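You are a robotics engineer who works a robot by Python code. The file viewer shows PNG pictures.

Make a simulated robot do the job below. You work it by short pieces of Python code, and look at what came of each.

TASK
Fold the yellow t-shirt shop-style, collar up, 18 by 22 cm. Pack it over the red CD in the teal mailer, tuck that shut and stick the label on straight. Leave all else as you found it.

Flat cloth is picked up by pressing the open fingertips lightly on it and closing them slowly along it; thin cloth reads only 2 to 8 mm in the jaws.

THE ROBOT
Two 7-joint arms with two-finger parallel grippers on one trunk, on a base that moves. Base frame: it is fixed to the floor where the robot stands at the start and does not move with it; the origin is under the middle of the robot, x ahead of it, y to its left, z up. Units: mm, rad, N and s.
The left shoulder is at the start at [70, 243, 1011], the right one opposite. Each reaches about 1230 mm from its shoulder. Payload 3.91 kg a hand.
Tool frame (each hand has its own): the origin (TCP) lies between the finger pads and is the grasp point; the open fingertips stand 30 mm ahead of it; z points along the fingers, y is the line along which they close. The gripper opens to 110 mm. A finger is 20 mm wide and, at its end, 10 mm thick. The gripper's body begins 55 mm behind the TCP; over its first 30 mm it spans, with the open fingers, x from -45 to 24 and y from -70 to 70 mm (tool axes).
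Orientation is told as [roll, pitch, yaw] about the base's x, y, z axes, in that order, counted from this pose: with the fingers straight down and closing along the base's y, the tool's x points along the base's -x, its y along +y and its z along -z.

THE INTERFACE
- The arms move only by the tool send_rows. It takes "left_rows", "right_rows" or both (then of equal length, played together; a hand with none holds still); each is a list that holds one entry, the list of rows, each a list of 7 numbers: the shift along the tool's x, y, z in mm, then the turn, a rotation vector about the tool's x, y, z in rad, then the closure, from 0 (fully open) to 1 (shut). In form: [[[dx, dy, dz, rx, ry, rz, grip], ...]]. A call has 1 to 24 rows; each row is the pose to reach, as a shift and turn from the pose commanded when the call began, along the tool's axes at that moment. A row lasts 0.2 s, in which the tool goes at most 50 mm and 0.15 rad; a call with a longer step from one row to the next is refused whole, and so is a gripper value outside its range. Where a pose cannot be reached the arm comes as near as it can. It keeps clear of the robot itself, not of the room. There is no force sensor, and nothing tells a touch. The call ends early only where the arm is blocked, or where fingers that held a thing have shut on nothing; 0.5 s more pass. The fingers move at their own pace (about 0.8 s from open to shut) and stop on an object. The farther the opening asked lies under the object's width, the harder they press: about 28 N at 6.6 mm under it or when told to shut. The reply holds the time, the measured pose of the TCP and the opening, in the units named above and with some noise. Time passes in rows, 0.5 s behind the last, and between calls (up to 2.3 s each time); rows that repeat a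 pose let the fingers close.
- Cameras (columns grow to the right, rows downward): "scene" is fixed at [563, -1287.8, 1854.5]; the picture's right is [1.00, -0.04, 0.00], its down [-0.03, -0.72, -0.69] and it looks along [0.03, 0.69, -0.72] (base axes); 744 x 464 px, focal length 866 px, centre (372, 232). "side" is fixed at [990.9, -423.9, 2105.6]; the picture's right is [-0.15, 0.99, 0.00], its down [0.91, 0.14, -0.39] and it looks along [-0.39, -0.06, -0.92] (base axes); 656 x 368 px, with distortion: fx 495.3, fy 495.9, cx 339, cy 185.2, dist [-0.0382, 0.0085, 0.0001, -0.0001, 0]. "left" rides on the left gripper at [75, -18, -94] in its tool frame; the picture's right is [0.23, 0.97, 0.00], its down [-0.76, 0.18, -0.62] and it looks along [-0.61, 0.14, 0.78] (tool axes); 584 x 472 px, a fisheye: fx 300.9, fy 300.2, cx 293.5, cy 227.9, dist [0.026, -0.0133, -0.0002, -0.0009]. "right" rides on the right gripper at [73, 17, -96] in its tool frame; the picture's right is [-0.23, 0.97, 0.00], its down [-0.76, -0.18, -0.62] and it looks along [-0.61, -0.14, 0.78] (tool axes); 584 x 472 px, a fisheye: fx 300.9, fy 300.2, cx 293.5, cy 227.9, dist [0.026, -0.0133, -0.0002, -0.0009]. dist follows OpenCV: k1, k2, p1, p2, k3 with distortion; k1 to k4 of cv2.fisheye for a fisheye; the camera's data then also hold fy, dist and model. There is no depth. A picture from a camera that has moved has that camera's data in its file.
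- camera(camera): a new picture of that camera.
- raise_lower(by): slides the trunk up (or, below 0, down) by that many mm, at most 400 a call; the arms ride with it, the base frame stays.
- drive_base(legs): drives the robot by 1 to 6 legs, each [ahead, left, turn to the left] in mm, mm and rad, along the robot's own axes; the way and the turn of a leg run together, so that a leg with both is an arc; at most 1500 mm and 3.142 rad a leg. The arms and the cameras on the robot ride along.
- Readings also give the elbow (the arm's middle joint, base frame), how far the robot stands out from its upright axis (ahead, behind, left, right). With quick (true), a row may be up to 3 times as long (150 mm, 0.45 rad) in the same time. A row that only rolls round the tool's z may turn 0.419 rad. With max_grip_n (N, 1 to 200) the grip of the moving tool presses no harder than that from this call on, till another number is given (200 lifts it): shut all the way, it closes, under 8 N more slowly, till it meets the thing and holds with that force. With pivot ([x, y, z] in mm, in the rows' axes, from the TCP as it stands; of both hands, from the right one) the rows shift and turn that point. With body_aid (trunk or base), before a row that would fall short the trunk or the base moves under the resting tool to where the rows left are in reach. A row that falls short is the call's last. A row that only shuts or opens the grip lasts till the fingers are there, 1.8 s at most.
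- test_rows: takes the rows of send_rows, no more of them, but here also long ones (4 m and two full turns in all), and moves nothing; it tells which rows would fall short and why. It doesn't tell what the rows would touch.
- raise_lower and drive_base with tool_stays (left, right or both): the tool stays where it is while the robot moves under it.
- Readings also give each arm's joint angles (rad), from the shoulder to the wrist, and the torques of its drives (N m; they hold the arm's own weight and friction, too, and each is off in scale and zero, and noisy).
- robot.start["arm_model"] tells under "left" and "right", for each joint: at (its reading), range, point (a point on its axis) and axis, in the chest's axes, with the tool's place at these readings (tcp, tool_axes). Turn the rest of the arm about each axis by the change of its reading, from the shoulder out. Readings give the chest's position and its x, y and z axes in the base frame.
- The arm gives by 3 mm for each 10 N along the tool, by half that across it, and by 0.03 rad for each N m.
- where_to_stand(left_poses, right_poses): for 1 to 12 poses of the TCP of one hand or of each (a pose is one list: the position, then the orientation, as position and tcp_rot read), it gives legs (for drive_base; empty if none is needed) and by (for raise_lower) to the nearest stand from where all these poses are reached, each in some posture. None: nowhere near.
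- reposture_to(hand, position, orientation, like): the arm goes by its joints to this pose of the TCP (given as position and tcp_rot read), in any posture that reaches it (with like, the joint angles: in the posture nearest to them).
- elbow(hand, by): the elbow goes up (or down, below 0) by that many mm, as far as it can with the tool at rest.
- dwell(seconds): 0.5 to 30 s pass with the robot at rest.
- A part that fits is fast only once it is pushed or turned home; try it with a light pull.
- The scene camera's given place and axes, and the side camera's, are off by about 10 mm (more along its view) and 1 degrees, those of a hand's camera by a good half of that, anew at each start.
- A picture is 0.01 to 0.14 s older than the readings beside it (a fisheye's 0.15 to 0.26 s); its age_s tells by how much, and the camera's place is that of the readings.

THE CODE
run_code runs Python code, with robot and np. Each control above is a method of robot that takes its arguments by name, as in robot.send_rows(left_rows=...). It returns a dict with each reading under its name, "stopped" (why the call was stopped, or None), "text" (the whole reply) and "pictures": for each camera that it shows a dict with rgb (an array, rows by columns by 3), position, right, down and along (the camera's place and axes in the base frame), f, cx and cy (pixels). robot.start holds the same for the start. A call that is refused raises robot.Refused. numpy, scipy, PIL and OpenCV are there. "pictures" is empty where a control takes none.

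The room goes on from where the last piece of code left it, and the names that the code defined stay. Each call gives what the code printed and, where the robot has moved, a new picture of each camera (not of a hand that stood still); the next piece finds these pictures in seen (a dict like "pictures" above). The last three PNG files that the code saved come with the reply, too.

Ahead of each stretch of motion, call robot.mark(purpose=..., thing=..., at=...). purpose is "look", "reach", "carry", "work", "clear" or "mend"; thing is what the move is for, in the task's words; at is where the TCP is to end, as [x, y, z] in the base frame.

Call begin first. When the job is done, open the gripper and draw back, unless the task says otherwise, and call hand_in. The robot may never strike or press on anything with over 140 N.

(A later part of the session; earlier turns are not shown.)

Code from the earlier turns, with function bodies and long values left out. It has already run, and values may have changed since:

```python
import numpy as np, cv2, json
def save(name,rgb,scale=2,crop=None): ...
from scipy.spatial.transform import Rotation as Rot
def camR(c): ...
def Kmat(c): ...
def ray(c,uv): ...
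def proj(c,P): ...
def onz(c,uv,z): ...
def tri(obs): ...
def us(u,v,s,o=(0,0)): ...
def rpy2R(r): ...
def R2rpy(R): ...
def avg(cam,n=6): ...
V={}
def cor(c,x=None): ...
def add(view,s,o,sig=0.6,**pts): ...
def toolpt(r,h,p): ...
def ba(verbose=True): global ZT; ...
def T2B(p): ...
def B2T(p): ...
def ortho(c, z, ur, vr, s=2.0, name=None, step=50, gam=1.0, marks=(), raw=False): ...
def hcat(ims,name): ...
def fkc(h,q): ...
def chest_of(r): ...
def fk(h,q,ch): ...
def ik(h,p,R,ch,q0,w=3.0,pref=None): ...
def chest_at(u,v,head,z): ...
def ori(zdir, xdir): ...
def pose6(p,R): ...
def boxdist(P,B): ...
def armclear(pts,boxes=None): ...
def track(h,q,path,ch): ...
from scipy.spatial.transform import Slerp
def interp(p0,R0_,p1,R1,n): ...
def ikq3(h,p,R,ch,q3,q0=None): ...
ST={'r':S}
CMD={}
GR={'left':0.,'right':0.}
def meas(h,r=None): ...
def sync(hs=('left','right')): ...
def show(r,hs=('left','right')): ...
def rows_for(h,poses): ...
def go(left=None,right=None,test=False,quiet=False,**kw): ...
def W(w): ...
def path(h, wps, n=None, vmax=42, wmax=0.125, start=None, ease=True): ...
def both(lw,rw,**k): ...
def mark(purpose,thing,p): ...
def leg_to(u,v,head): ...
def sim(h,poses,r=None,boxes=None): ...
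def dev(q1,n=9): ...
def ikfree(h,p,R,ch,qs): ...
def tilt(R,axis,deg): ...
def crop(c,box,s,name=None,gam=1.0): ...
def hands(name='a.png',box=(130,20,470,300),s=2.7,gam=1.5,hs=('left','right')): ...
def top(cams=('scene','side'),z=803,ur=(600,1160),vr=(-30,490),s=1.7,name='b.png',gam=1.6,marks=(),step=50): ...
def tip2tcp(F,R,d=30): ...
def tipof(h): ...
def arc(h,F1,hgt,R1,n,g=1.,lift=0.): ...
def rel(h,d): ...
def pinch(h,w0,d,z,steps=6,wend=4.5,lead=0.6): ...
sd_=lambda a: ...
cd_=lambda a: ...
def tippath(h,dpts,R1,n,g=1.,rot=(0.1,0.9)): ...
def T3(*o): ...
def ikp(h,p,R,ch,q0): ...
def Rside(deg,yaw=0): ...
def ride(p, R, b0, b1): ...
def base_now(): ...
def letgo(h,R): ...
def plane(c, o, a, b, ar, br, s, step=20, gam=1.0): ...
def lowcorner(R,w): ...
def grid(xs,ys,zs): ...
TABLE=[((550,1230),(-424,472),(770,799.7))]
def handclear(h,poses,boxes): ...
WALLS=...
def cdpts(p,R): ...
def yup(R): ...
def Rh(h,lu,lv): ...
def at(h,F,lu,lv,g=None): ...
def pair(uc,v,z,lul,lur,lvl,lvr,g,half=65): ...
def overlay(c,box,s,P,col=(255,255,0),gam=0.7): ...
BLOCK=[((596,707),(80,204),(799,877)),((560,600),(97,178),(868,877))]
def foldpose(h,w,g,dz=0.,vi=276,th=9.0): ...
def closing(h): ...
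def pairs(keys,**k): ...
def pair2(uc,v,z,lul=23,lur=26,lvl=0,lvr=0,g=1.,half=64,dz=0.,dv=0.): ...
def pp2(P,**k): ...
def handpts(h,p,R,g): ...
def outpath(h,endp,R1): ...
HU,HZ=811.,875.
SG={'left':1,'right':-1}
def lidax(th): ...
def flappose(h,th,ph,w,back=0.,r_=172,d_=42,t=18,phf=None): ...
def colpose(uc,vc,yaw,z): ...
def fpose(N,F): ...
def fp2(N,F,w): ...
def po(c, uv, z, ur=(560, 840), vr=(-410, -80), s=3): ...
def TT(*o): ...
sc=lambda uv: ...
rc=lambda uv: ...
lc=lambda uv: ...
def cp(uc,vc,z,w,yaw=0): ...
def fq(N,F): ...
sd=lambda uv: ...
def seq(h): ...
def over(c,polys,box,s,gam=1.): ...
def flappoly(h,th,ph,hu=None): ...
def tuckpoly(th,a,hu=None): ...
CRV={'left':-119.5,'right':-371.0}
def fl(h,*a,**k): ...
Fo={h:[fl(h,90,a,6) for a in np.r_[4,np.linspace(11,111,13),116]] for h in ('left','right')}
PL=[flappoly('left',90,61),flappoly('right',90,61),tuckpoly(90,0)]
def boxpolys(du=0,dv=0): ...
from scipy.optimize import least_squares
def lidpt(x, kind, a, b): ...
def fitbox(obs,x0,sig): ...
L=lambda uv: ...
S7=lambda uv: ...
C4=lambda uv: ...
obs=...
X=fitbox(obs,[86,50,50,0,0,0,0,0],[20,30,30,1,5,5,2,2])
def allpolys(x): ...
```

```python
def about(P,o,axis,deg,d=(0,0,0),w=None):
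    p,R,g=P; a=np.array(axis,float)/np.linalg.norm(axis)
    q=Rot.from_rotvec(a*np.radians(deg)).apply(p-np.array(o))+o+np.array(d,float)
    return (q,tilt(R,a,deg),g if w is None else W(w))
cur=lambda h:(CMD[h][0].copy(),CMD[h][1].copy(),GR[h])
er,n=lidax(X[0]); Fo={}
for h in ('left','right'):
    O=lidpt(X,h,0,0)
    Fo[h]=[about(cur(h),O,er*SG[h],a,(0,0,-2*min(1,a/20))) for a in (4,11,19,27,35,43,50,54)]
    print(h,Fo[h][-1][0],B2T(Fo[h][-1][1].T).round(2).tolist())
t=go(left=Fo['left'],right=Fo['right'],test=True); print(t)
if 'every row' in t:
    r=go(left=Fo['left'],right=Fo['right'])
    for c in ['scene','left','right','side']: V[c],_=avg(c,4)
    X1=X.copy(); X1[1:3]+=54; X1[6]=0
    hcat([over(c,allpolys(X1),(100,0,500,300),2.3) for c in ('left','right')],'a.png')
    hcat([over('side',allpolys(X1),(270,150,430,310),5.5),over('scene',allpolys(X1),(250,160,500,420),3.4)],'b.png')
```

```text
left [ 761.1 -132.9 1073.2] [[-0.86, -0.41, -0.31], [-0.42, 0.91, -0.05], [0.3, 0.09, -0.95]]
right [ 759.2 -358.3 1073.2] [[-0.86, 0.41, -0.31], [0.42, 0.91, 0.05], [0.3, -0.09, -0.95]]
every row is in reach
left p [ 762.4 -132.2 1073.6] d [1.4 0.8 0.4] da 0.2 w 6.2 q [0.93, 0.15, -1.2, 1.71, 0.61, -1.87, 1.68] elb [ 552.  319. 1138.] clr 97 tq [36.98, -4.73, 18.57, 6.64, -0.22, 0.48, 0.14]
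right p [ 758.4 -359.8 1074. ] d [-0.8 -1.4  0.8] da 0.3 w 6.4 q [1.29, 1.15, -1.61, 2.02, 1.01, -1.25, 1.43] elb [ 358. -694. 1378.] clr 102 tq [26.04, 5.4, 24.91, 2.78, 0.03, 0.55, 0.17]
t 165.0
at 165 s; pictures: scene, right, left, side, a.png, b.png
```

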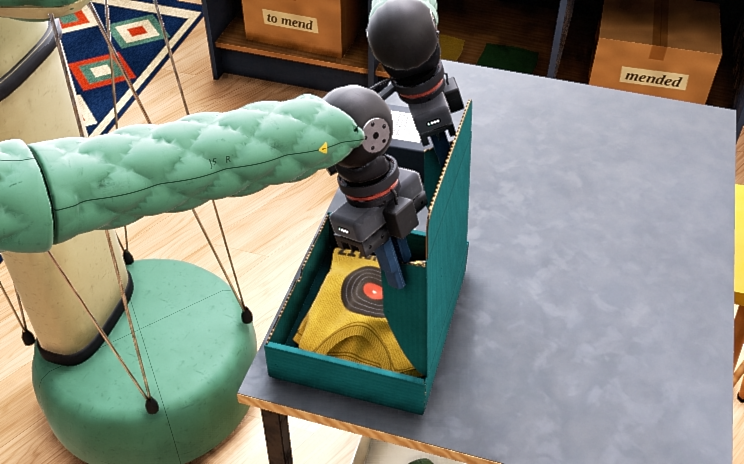

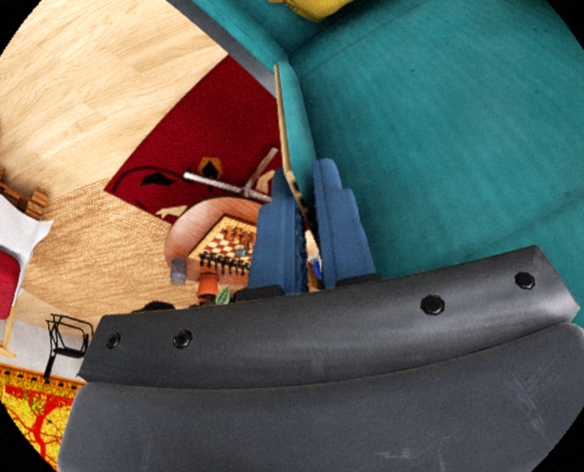

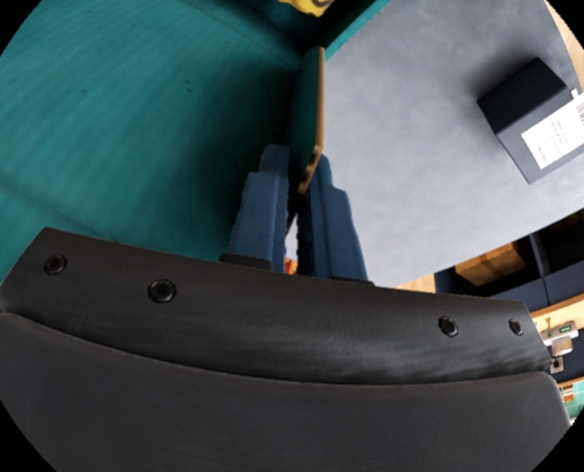

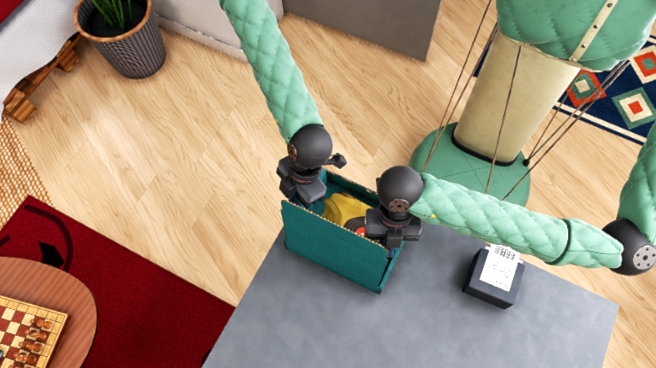

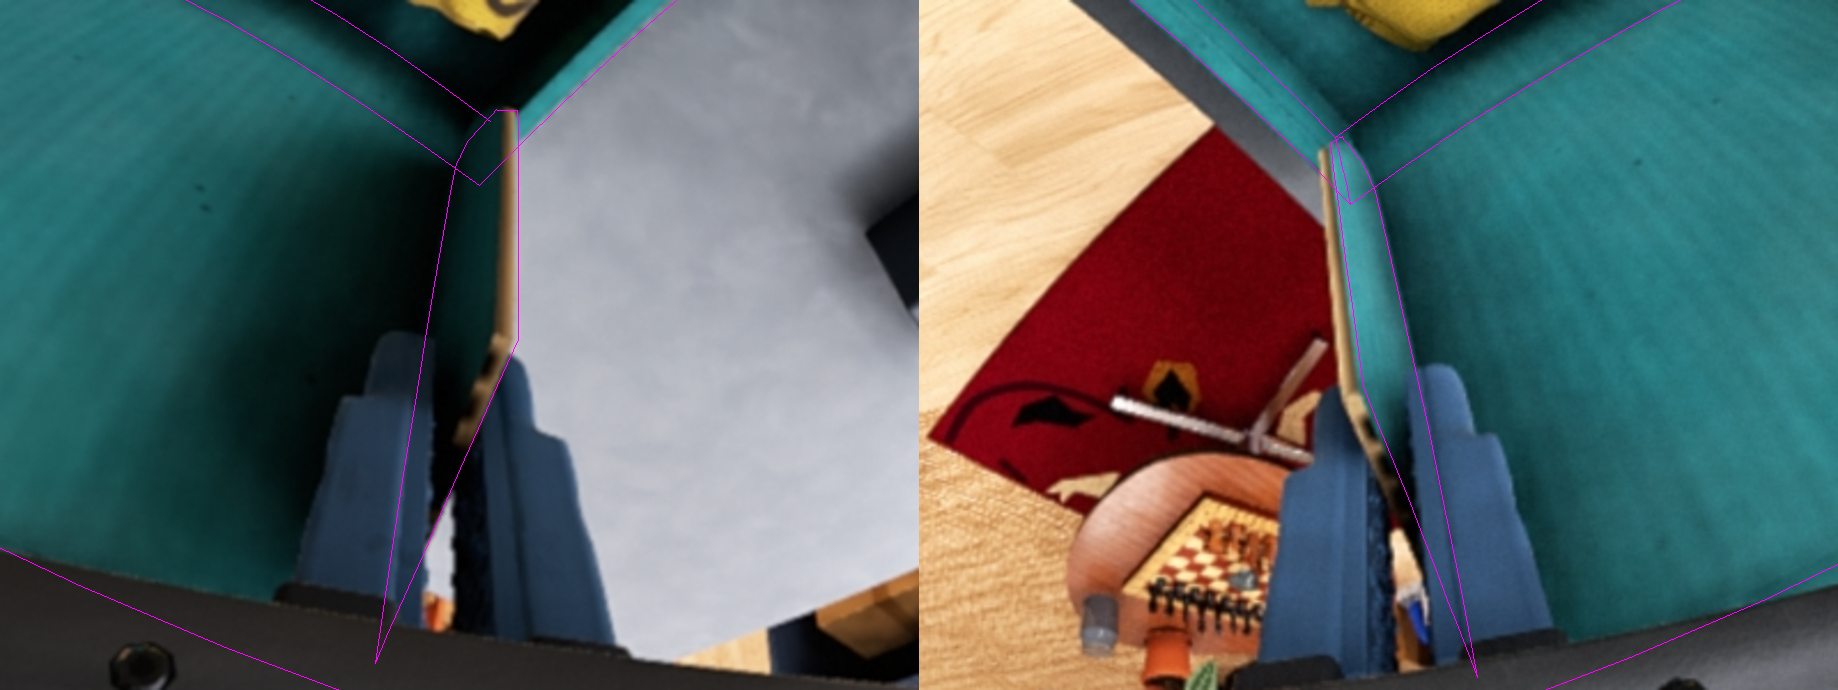

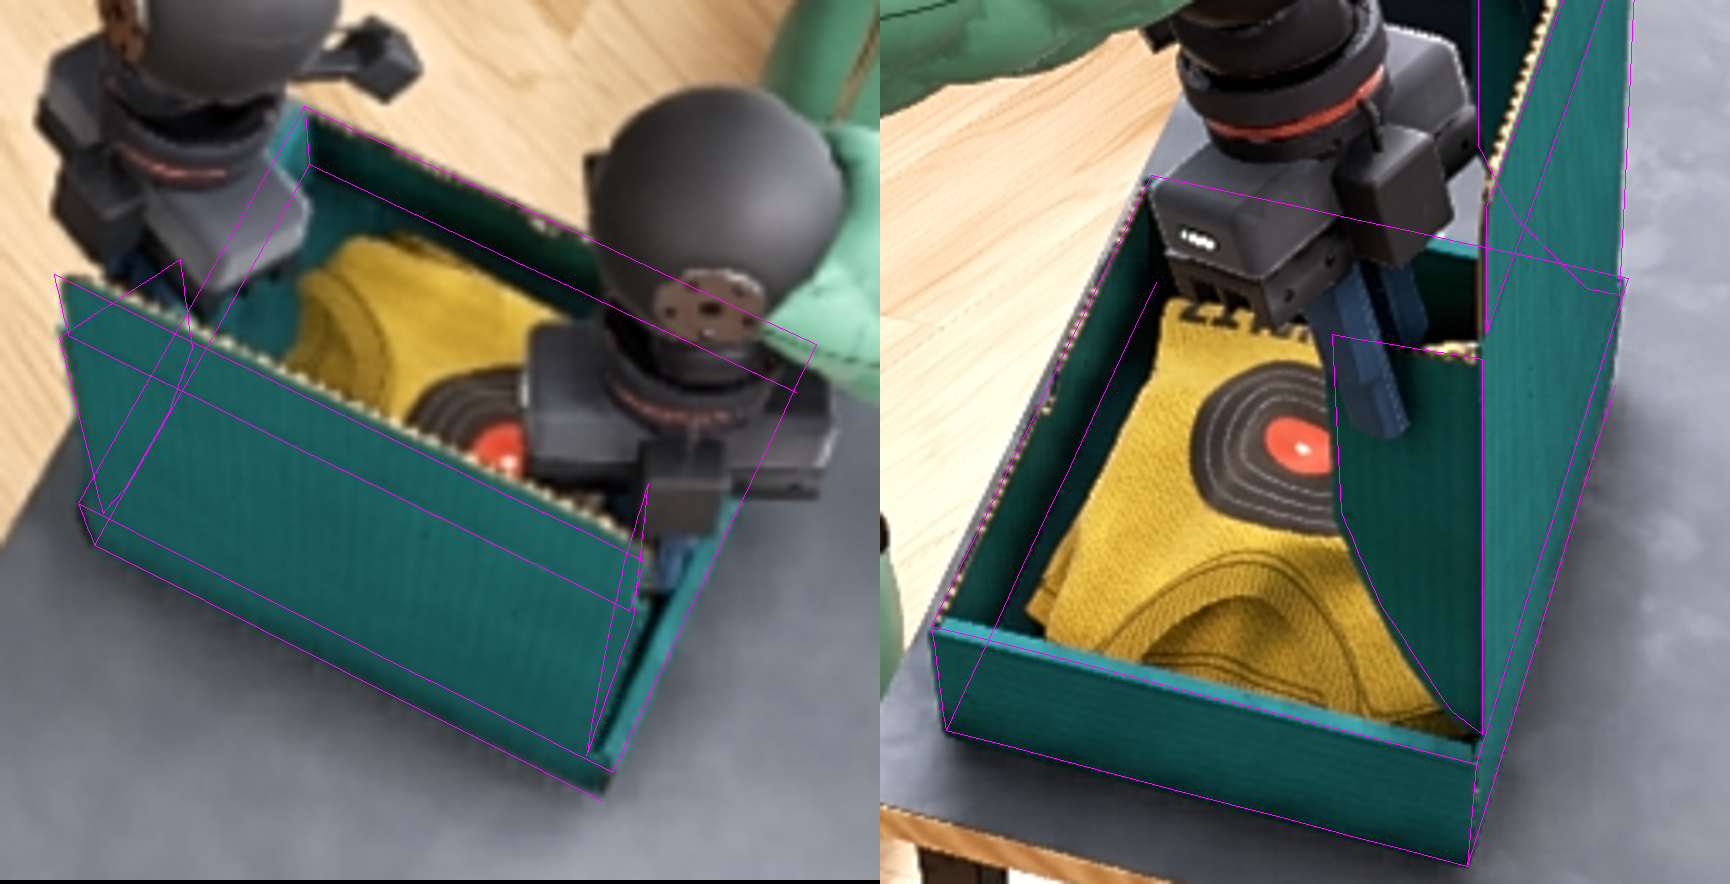

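```python
HO=np.array([810.3,-245,875.]); HA=Rot.from_euler('z',-0.4,degrees=True).apply([0,-1,0])
Lo={}
angs=[3,9,16.5,24,31.5,39,46.5,54,60.5,64,65]
for h in ('left','right'):
    O=lidpt(X1,h,0,0); er,n=lidax(X1[0]); Lo[h]=[]
    for a in angs:
        back=-4*np.clip((a-50)/15,0,1)
        Lo[h].append(about(about(cur(h),O,er*SG[h],back),HO,HA,a))
    print(h,Lo[h][-1][0],B2T(Lo[h][-1][1].T).round(2).tolist(),handclear(h,Lo[h],WALLS+TABLE+BLOCK))
    q=sim(h,Lo[h],boxes=BLOCK+WALLS+TABLE)
print(go(left=Lo['left'],right=Lo['right'],test=True))
def tuckpose(th,a,w,back=0.,dc=37.,ov=22.,lead=0.,cam=-1,rc=225.,o=(810.3,875.)):
    er,n=lidax(th); e=lambda a:cd_(a)*er+sd_(a)*n
    F=np.array([o[0],-366+ov-back,o[1]])+rc*er+dc*e(a); z=np.array([0,1.,0])
    return (F-30*z,ori(z,cam*e(a+lead)),W(w))
ch=chest_of(ST['r'])
for cam in (-1,1):
    q2=q.copy(); S=path('right',[tuckpose(22,0,30,50,cam=cam)],start=Lo['right'][-1])+[tuckpose(22,a,6,cam=cam) for a in range(0,115,8)]+[tuckpose(14,112,6,cam=cam)]
    for i,(p,R,g) in enumerate(S):
        q2,e=ik('right',T2B(p),R,ch,q2,w=1.0)
        if i%5==0 or i==len(S)-1: print(cam,i,p.round(),'e%.0f'%e,np.round(q2,2).tolist(),B2T(fk('right',q2,ch)[2][3]).round())
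```

```text
left [ 610.  -129.   912.7] [[-0.09, -0.36, -0.93], [-0.11, 0.93, -0.35], [0.99, 0.07, -0.12]] [165, 157, 145, 131, 114, 96, 76, 55, 35, 25, 22]
sim left clr 107 err 0 [0.82, 0.18, -1.89, 1.75, -0.64, -1.82, 2.19] [ 501.  333. 1074.]
right [ 608.3 -360.1  912.5] [[-0.09, 0.35, -0.93], [0.12, 0.93, 0.34], [0.99, -0.08, -0.12]] [165, 157, 145, 131, 114, 96, 76, 55, 35, 25, 22]
sim right clr 123 err 0 [0.69, 1.17, -1.76, 2.04, -0.97, -1.29, 2.54] [ 270. -701. 1255.]
every row is in reach
-1 0 [ 607. -362.  914.] e0 [0.69, 1.17, -1.77, 2.03, -1.04, -1.28, 2.54] [ 268. -703. 1257.]
-1 5 [ 596. -380.  931.] e0 [0.74, 1.23, -1.86, 1.88, -1.65, -1.22, 2.58] [ 257. -715. 1282.]
-1 10 [ 584. -398.  948.] e0 [0.85, 1.26, -1.93, 1.73, -2.22, -1.23, 2.63] [ 259. -723. 1309.]
-1 15 [ 573. -415.  965.] e0 [1.0, 1.29, -1.96, 1.65, -2.77, -1.26, 2.63] [ 265. -729. 1339.]
-1 20 [ 566. -374.  968.] e0 [1.41, 1.2, -2.41, 1.7, -2.84, -1.2, 2.3] [ 332. -712. 1385.]
-1 25 [ 568. -374.  943.] e0 [1.29, 1.18, -2.31, 1.65, -2.86, -1.21, 1.61] [ 334. -708. 1361.]
-1 30 [ 587. -374.  925.] e0 [1.23, 1.15, -2.25, 1.59, -2.86, -1.23, 0.92] [ 346. -699. 1343.]
-1 34 [ 597. -374.  893.] e0 [1.14, 1.1, -2.19, 1.5, -2.86, -1.25, 0.35] [ 359. -685. 1316.]
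1 0 [ 607. -362.  914.] e0 [0.7, 1.19, -1.76, 2.05, -0.96, -1.22, 2.58] [ 264. -707. 1266.]
1 5 [ 595. -381.  932.] e0 [0.09, 1.36, -0.98, 2.07, -1.1, -0.41, 3.0] [ 154. -740. 1306.]
1 10 [ 583. -400.  950.] e0 [-0.43, 1.11, -0.12, 1.93, -0.82, 0.57, 2.94] [  50. -700. 1209.]
1 15 [ 571. -419.  968.] e0 [-0.16, 1.15, -0.37, 1.7, -0.46, 1.16, 3.0] [ 116. -707. 1215.]
1 20 [ 565. -374.  963.] e0 [0.0, 1.15, -0.59, 1.69, -0.37, 1.22, 2.74] [ 150. -703. 1207.]
1 25 [ 571. -374.  939.] e0 [-0.06, 1.03, -0.45, 1.64, -0.5, 1.28, 2.12] [ 134. -674. 1156.]
1 30 [ 591. -374.  924.] e0 [-0.07, 0.9, -0.32, 1.57, -0.64, 1.37, 1.53] [ 129. -635. 1103.]
1 33 [ 597. -374.  893.] e0 [-0.07, 0.81, -0.26, 1.5, -0.74, 1.44, 1.13] [ 129. -602. 1067.]
at 165 s; pictures: scene, side
```

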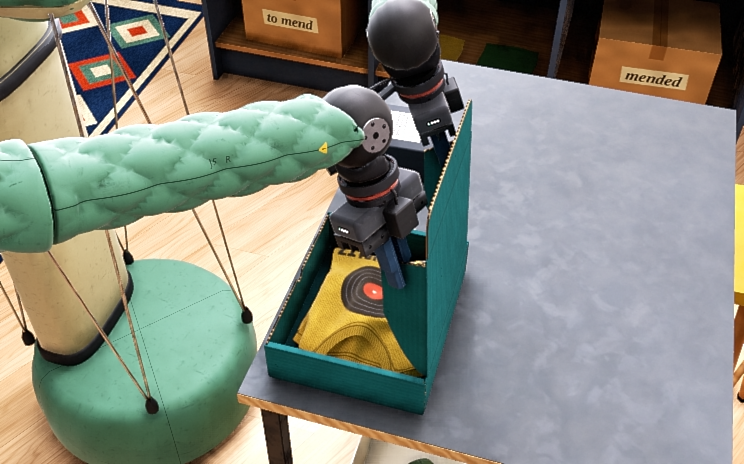

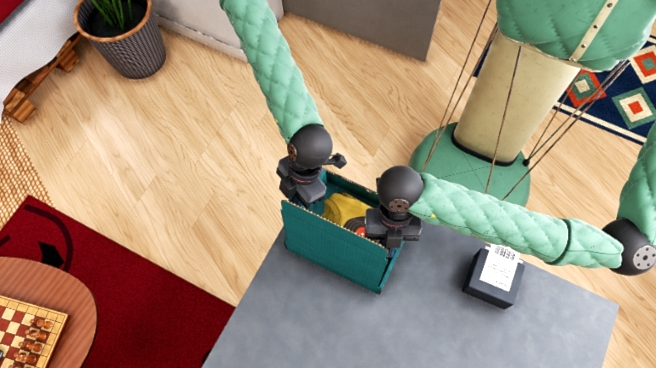

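```python
mark('work','teal mailer',Lo['right'][-1][0])
r=go(left=Lo['left'],right=Lo['right'])
for c in ['scene','left','right','side']: V[c],_=avg(c,4)
X2=X1.copy(); X2[0]-=65; X2[1:3]-=4
hcat([over(c,allpolys(X2),(50,0,550,300),1.85,gam=.8) for c in ('left','right')],'a.png')
hcat([over('side',allpolys(X2),(270,130,430,300),5.5),over('scene',allpolys(X2),(230,160,500,420),3.6)],'b.png')
```

```text
left p [ 610.6 -129.   913.7] d [0.6 0.  1. ] da 0.2 w 6.4 q [0.8, 0.19, -1.86, 1.76, -0.67, -1.81, 2.17] elb [ 490.  340. 1068.] clr 319 tq [26.17, -4.16, 14.88, 7.63, -0.59, 0.02, 0.18]
right p [ 606.6 -360.1  912.9] d [-1.7  0.   0.4] da 0.2 w 6.2 q [0.68, 1.18, -1.75, 2.05, -0.97, -1.29, 2.53] elb [ 262. -700. 1257.] clr 344 tq [14.82, 20.06, 14.3, 5.4, -1.16, -0.73, 0.19]
t 167.6
at 168 s; pictures: scene, right, left, side, a.png, b.png
```

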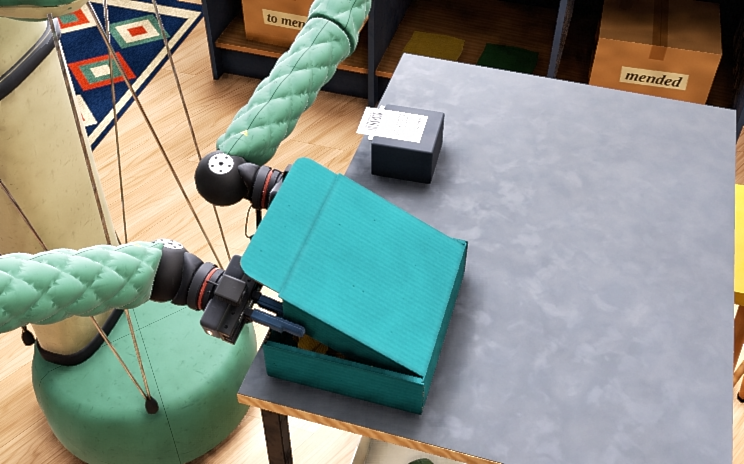

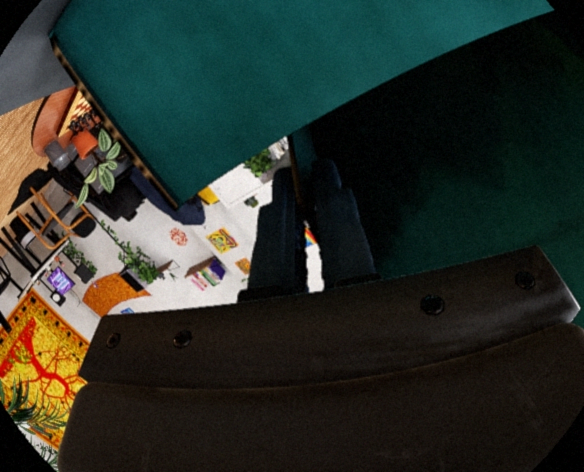

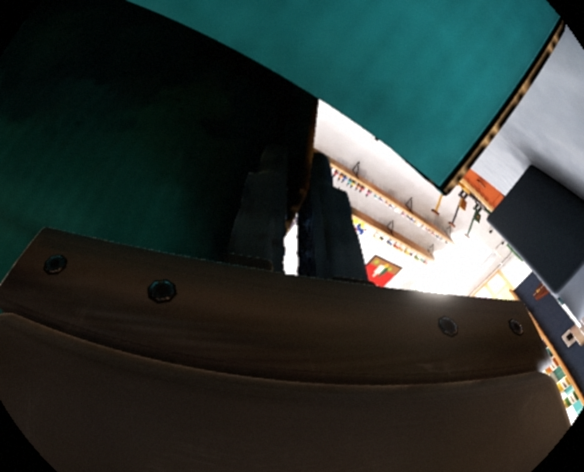

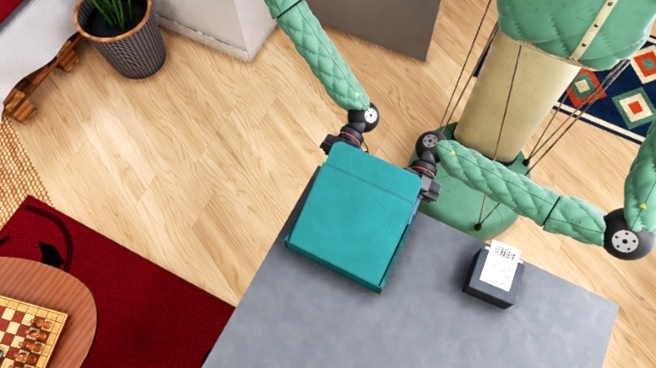

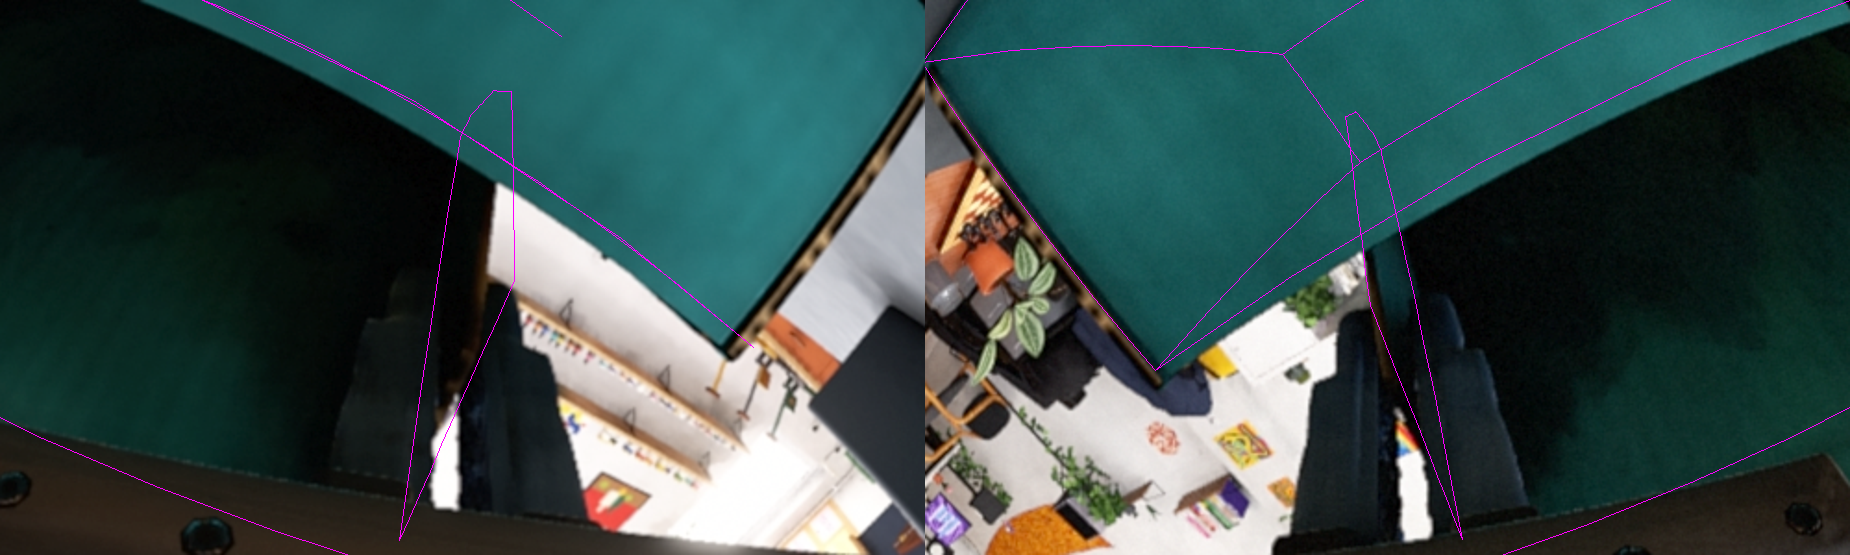

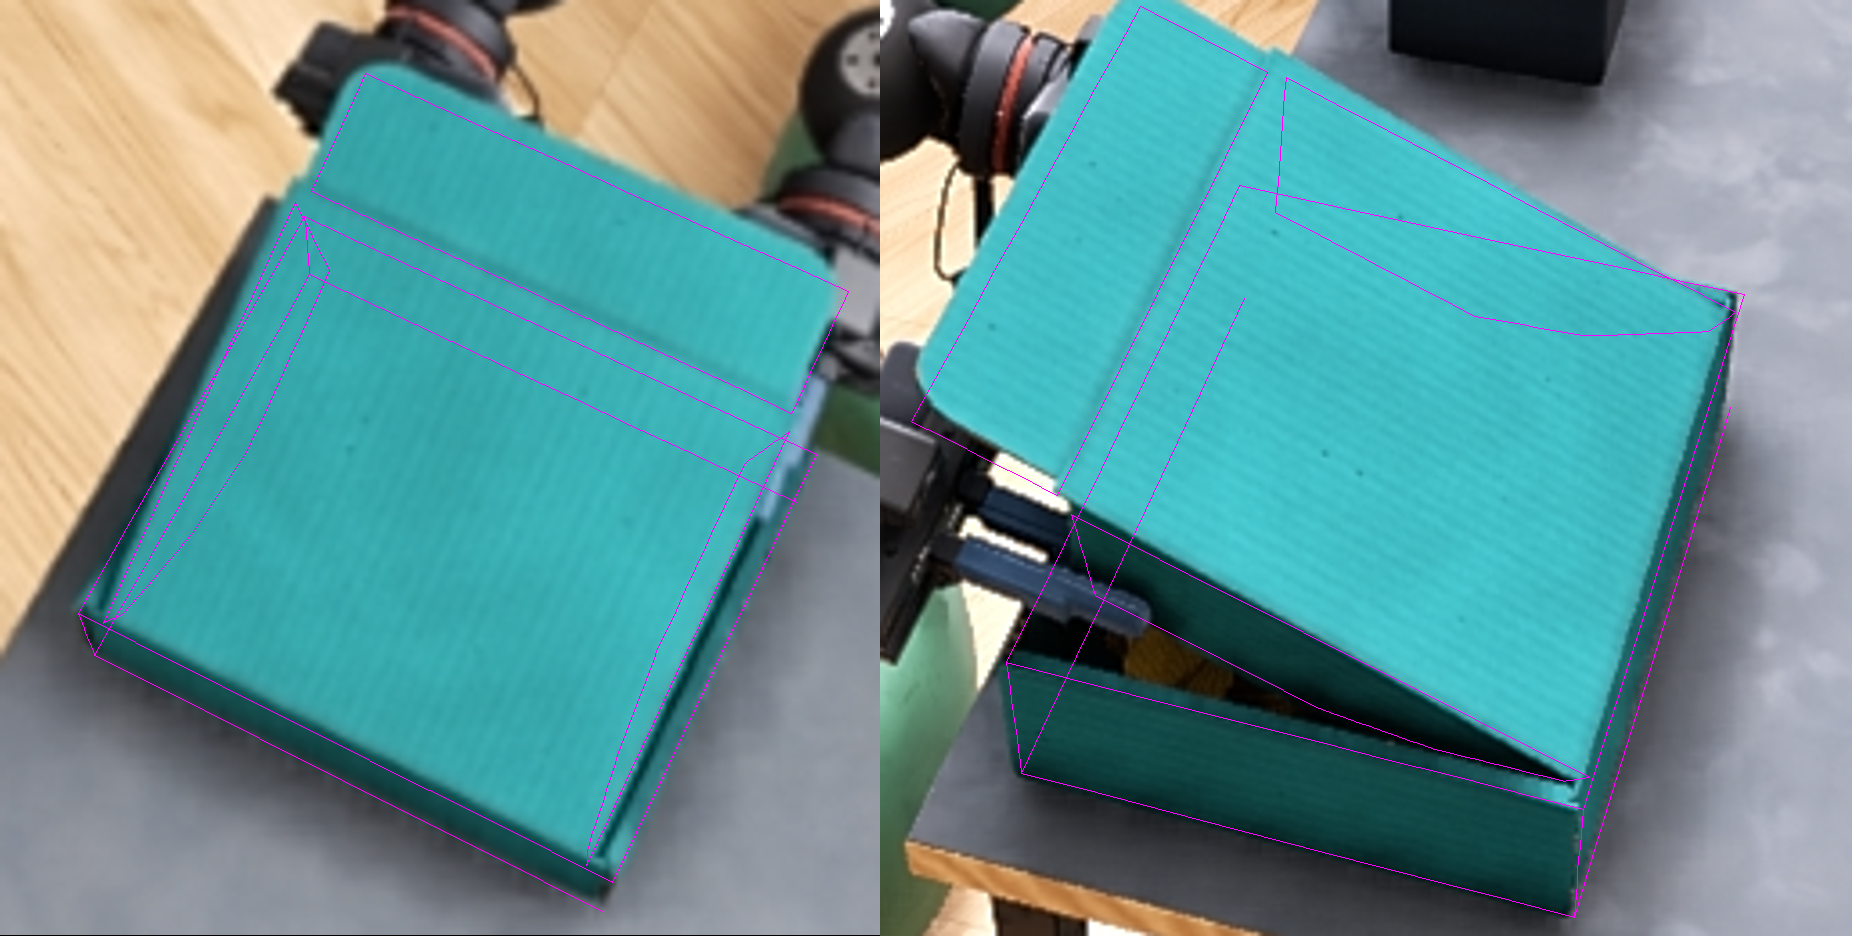

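```python
for c in ['scene','left','right','side']: V[c],_=avg(c,8)
crop(V['scene'],(225,140,485,425),5,'a.png')
crop(V['side'],(275,130,435,300),8,'b.png')
hcat([crop(V['left'],(100,0,584,260),2,gam=.6),crop(V['right'],(0,0,484,260),2,gam=.6)],'c.png')
```

```text
at 168 s; pictures: a.png, b.png, c.png
```

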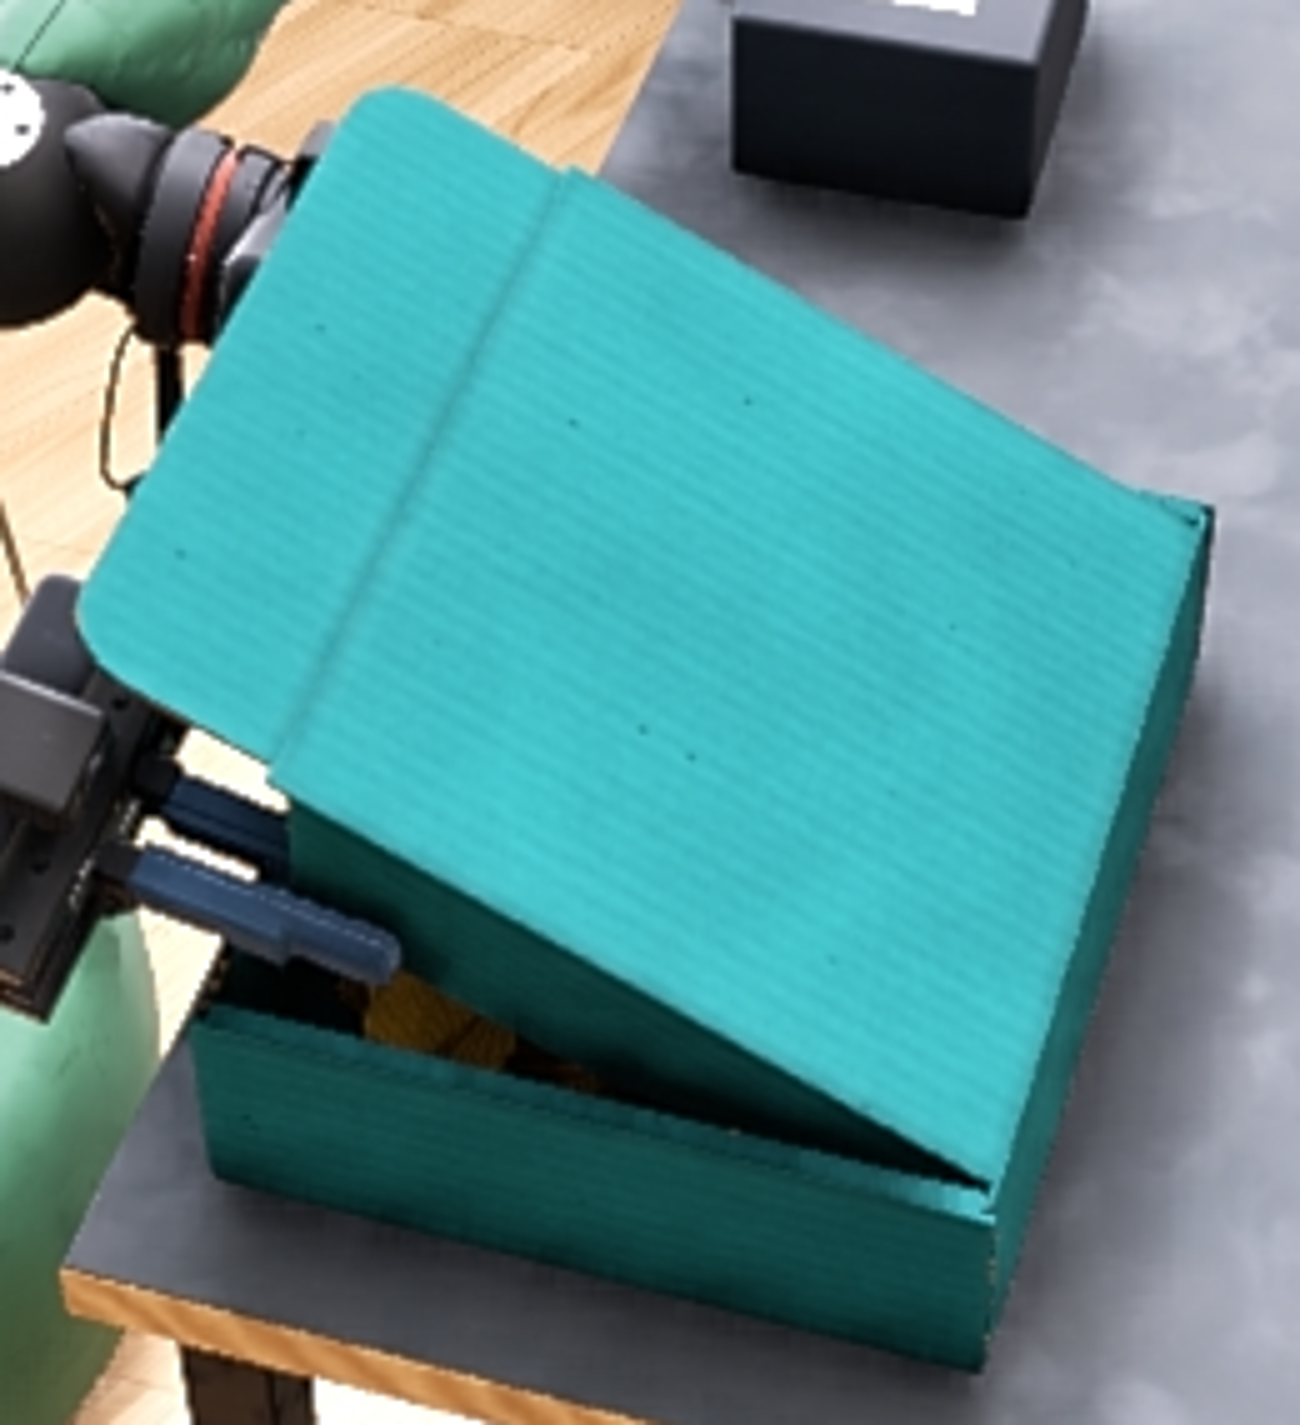

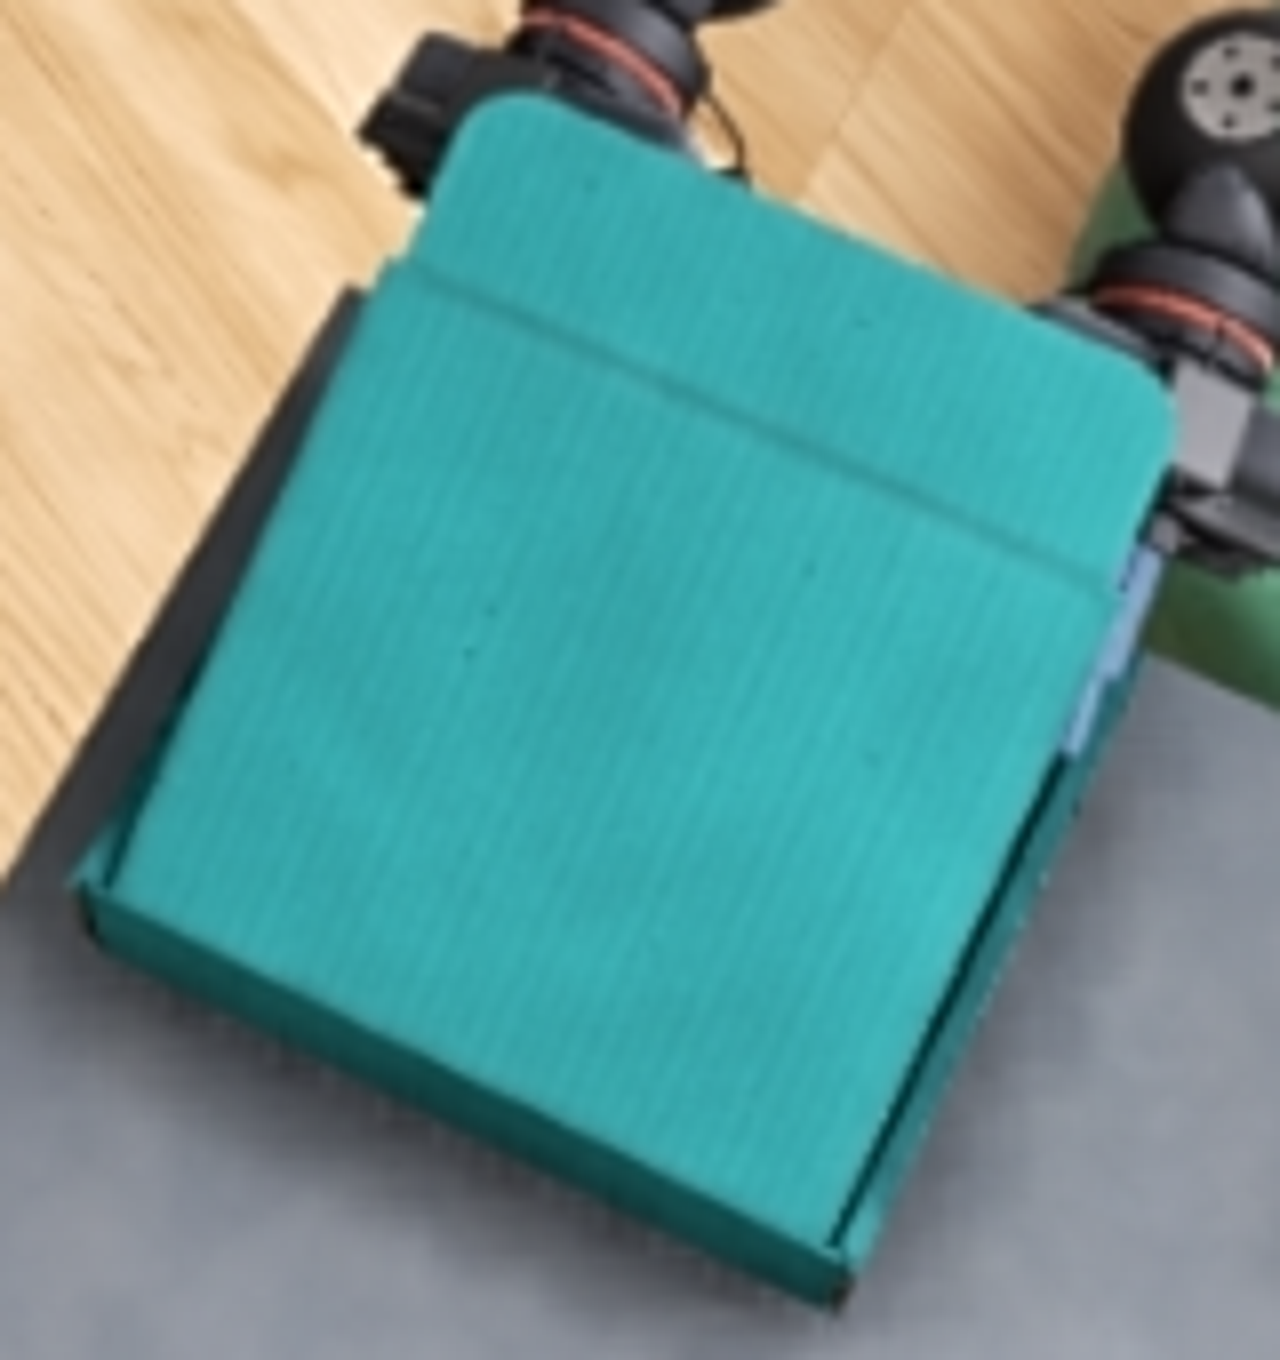

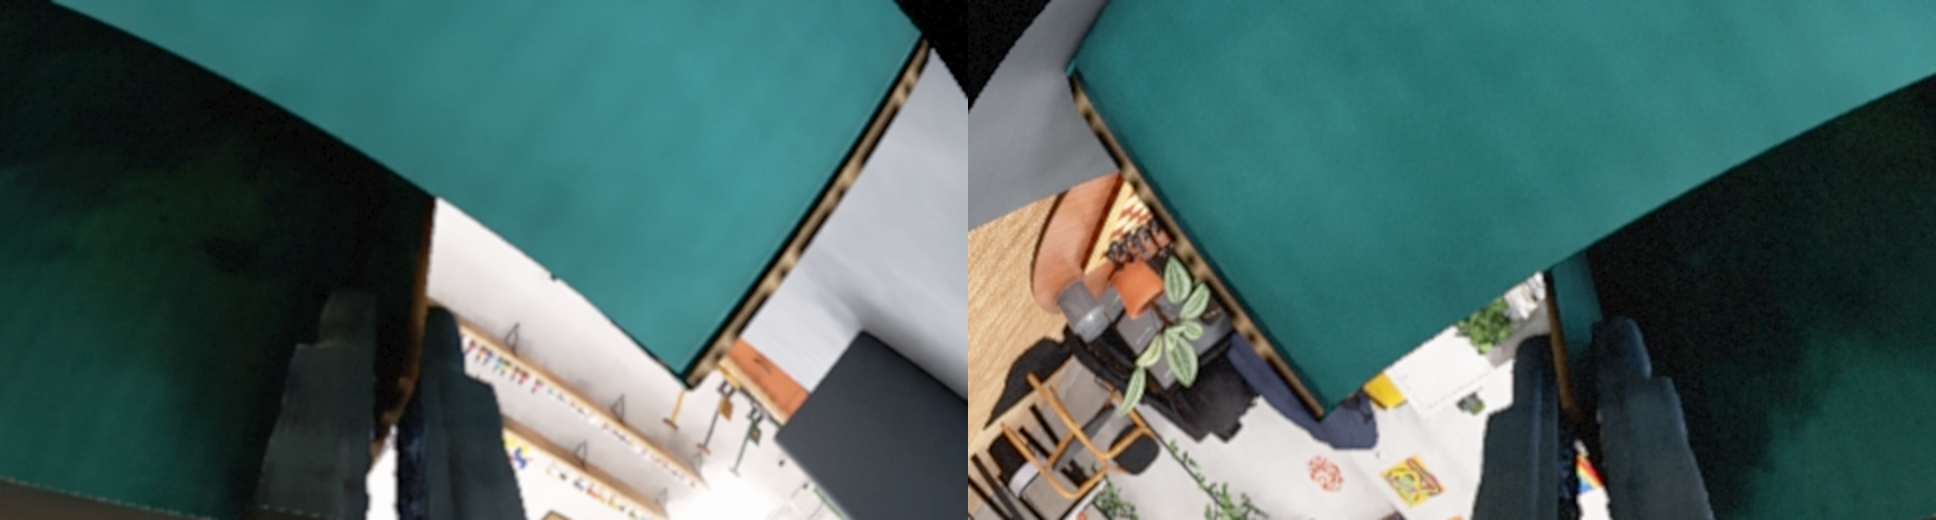

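```python
sc=lambda uv:('scene',us(*uv,5,(225,140))); sd=lambda uv:('side',us(*uv,8,(275,130)))
lc=lambda uv:('left',us(*uv,2,(100,0))); rc=lambda uv:('right',us(uv[0]-968,uv[1],2,(0,0)))
M={}
M['lidR']=TT(sc((270,780)),sd((390,258)));M['lidL']=TT(sc((573,168)),sd((1122,597)))
M['hinR']=TT(sc((997,1190)),sd((112,890)));M['hinL']=TT(sc((1200,525)),sd((838,1250)))
M['spot1']=TT(sc((180,553)),sd((590,187)));M['spot2']=TT(sc((320,328)),sd((862,323)));M['spot3']=TT(sc((643,730)),sd((492,612)));M['spot4']=TT(sc((692,757)),sd((470,652)));M['spot5']=TT(sc((574,424)),sd((810,571)));M['spot6']=TT(sc((748,401)),sd((872,759)))
M['frontTopR']=TT(sc((193,1025)),rc((1324,418)));M['frontBotR']=TT(sc((212,1178)),rc((1068,68)))
M['backBotR']=TT(sc((982,1374)),sd((103,950)));M['backTopR']=TT(sc((997,1218)),sd((78,880)));M['backTopL']=TT(sc((1215,508)),sd((858,1272)))
for k in M: print(k,M[k])
def ray(o):
    c=cor(V[o[0]]); a=B2T(onz(c,o[1],0)) if False else None
def onu(o,u):
    c=cor(V[o[0]]); C=B2T(c['position']); z0=C[2]+50
    f=lambda x:proj(c,T2B([u,x[0],x[1]])[None])[0]-np.array(o[1])
    return np.r_[u,least_squares(f,[C[1],C[2]]).x].round(1)
print(B2T(cor(V['left'])['position']),B2T(cor(V['right'])['position']))
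for u in (578,580,582):
    print(u,[onu(o,u) for o in (lc((692,390)),lc((436,198)),lc((55,3)),lc((925,40)))],[onu(o,u) for o in (rc((1324,418)),rc((1590,247)),rc((1930,77)),rc((1068,68)))])
```

```text
lidR (array([ 603.2, -370.9,  971.9]), [0.7, 0.7])
lidL (array([ 605.6, -117.3,  971.3]), [0.2, 0.2])
hinR (array([ 804.8, -373.6,  872.6]), [1.3, 1.3])
hinL (array([ 805.9, -114.1,  872.1]), [0.8, 0.8])
spot1 (array([ 561.2, -320.3,  993.9]), [0.5, 0.5])
spot2 (array([ 565.5, -224.5,  991.4]), [0.1, 0.1])
spot3 (array([ 682.7, -295.1,  933.8]), [0.2, 0.2])
spot4 (array([ 696.8, -296.2,  928.6]), [0.3, 0.3])
spot5 (array([ 634.9, -208.2,  957.2]), [0.2, 0.2])
spot6 (array([ 675.6, -166.7,  938.6]), [0.1, 0.1])
frontTopR (array([ 580. , -384.9,  876. ]), [1.2, 1.2])
frontBotR (array([ 579. , -382.9,  800.2]), [1.8, 1.8])
backBotR (array([ 807.7, -383.6,  797.9]), [0.1, 0.1])
backTopR (array([ 807.3, -384.4,  875.5]), [1.3, 1.3])
backTopL (array([ 809.1, -105.7,  872. ]), [0.6, 0.6])
[ 517.8 -169.9  873.4] [ 506.8 -317.1  862.4]
578 [array([ 578. , -110.1,  876.5]), array([ 578. , -153.5,  876. ]), array([ 578. , -196.5,  875.9]), array([ 578. , -112.3,  811.3])] [array([ 578. , -381.6,  875.8]), array([ 578. , -332.5,  875.6]), array([ 578. , -286.1,  875.6]), array([ 578. , -379.7,  802.5])]
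580 [array([ 580. , -108.1,  876.6]), array([ 580. , -153. ,  876.1]), array([ 580. , -197.4,  876. ]), array([ 580. , -110.4,  809.2])] [array([ 580. , -383.4,  876.2]), array([ 580. , -332.9,  875.9]), array([ 580. , -285.2,  876. ]), array([ 580. , -381.4,  800.8])]
582 [array([ 582. , -106.2,  876.7]), array([ 582. , -152.4,  876.2]), array([ 582. , -198.3,  876.1]), array([ 582. , -108.5,  807.1])] [array([ 582. , -385.2,  876.6]), array([ 582. , -333.3,  876.3]), array([ 582. , -284.3,  876.4]), array([ 582. , -383.2,  799.1])]
at 168 s; pictures: none, as the robot has not moved
```

```python
from scipy.spatial import cKDTree
HU,HZ=807.5,875.5; RC=223.5
WALLS=[((580,809),(-385,-374),(799,874)),((580,809),(-116,-106),(799,874)),((580,584),(-385,-106),(799,876)),((805,809),(-385,-106),(799,877))]
def tuckpose(th,a,w,back=0.,dc=30.,ov=22.,lead=0.,s=12.):
    er,n=lidax(th); e=lambda a:cd_(a)*er+sd_(a)*n
    F=np.array([HU,-365+ov,HZ])+RC*er+dc*e(a); z=cd_(s)*np.array([0,1.,0])-sd_(s)*e(a+lead)
    return (F-(30+back)*z,ori(z,-e(a+lead)),W(w))
def lidcloud(th,a,ph=100):
    er,n=lidax(th); O=np.array([HU,0,HZ]); e=cd_(a)*er+sd_(a)*n; P=[]
    for v in np.arange(-371,-118,4):
        for r_ in np.arange(0,RC,4): P.append(O+[0,v,0]+r_*er)
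        if -366<v<-122:
            for d in np.arange(0,60,4): P.append(O+[0,v,0]+RC*er+d*e)
    for h in ('left','right'):
        f=SG[h]*cd_(ph)*np.array([0,1.,0])+sd_(ph)*n
        for d in np.arange(0,65,4):
            for r_ in np.arange(d*1.3,216-.375*d,3): P.append(O+[0,CRV[h],0]+r_*er+d*f)
    return cKDTree(np.array(P))
def densehand(h,p,R,g):
    w=110*(1-g); cy=19 if h=='right' else -21
    sph=np.array([(np.cos(a)*np.cos(b),np.sin(b),np.sin(a)*np.cos(b)) for a in np.linspace(0,2*np.pi,13)[:-1] for b in np.linspace(-1.4,1.4,7)])
    L=np.vstack([grid(np.linspace(-23,23,5),np.linspace(-62,62,15),[-55,-70,-85,-100,-110]),grid([-34,-45],[-20,-10,0,10,20],[-65,-80,-100]),20*sph+[79,cy,-111],
        grid([-10,0,10],[-w/2-10,-w/2-5,-w/2,w/2,w/2+5,w/2+10],[30,24,18,12,6,0]),grid([-11,0,11],[-w/2-14,-w/2-2,w/2+2,w/2+14],np.arange(-5,-55,-6)),
        np.array([(45*np.cos(a),45*np.sin(a),z) for a in np.linspace(0,2*np.pi,16) for z in (-125,-145,-170,-195,-220)])])
    return np.array(p,float)+B2T(L@R.T)
def clr(h,poses,tree,boxes=()): return [(int(tree.query(densehand(h,*P))[0].min()-1.5),int(min([boxdist(densehand(h,*P),B).min() for B in boxes]+[999]))) for P in poses]
p,R,g=cur('right'); zt=B2T(R[:,2])
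TH0=24.9
HV=tuckpose(TH0,-2,28,42)
mid=Slerp([0,1],Rot.from_matrix([R,HV[1]]))
pr=[(p,R,W(20))]+path('right',[(p-42*zt+[0,-3,0],R,W(22)),((545,-410,925),mid(.3).as_matrix(),W(24)),((548,-432,965),mid(.72).as_matrix(),W(28)),HV],start=(p,R,W(20)))
tree=lidcloud(TH0,-2)
print(len(pr),clr('right',pr,tree,WALLS+TABLE))
print(go(right=pr,test=True))
key=[pr[3],pr[7],pr[11],HV,tuckpose(TH0,-2,6)]+[tuckpose(TH0,a,6,lead=7) for a in (30,60,85,103)]+[tuckpose(12,103,6,lead=7)]
print(go(right=key,test=True))
q2=np.array(ST['r']['right_joint angles'])
for i,(p_,R_,g_) in enumerate(pr+[tuckpose(TH0,a,6,lead=7) for a in range(0,104,8)]+[tuckpose(t,103,6,lead=7) for t in (20,16,12)]):
    q2,e=ik('right',T2B(p_),R_,ch,q2,w=1.0)
    if i%4==0: print(i,p_.round(),'e%.0f'%e,np.round(q2,2).tolist(),B2T(fk('right',q2,ch)[2][3]).round())
```

```text
20 [(4, 18), (7, 21), (18, 24), (23, 28), (28, 34), (34, 39), (40, 41), (44, 44), (47, 47), (48, 51), (47, 56), (46, 62), (44, 67), (43, 72), (41, 75), (39, 78), (35, 80), (29, 82), (24, 85), (22, 86)]
every row is in reach
right hand would fall short: row 9, 10 (row 9: joint 3, 7 at its end (1 is at the shoulder); short by 2.0 mm and 0.995 rad; another posture of the arm reaches the last pose; with body_aid the robot looks for a place from which the rows are in reach)
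0 [ 608. -360.  912.] e0 [0.68, 1.17, -1.75, 2.04, -0.97, -1.28, 2.54] [ 269. -701. 1254.]
4 [ 550. -382.  922.] e0 [0.65, 1.26, -1.83, 2.03, -1.32, -1.28, 2.53] [ 234. -721. 1282.]
8 [ 545. -417.  930.] e0 [0.71, 1.32, -1.88, 1.89, -1.79, -1.2, 2.57] [ 220. -733. 1313.]
12 [ 547. -430.  955.] e0 [0.81, 1.37, -1.9, 1.81, -2.24, -1.13, 2.6] [ 212. -742. 1343.]
16 [ 554. -427.  977.] e0 [0.94, 1.4, -1.9, 1.77, -2.7, -1.06, 2.64] [ 213. -746. 1365.]
20 [ 572. -372.  984.] e0 [1.35, 1.31, -2.29, 1.81, -2.79, -0.98, 2.37] [ 277. -733. 1388.]
24 [ 569. -372.  964.] e0 [1.19, 1.27, -2.18, 1.74, -2.73, -1.11, 1.76] [ 287. -726. 1359.]
28 [ 577. -372.  946.] e0 [1.07, 1.21, -2.08, 1.64, -2.74, -1.25, 1.22] [ 306. -712. 1327.]
32 [ 594. -372.  935.] e0 [1.0, 1.15, -1.98, 1.54, -2.82, -1.37, 0.73] [ 324. -697. 1300.]
at 168 s; pictures: scene, side
```

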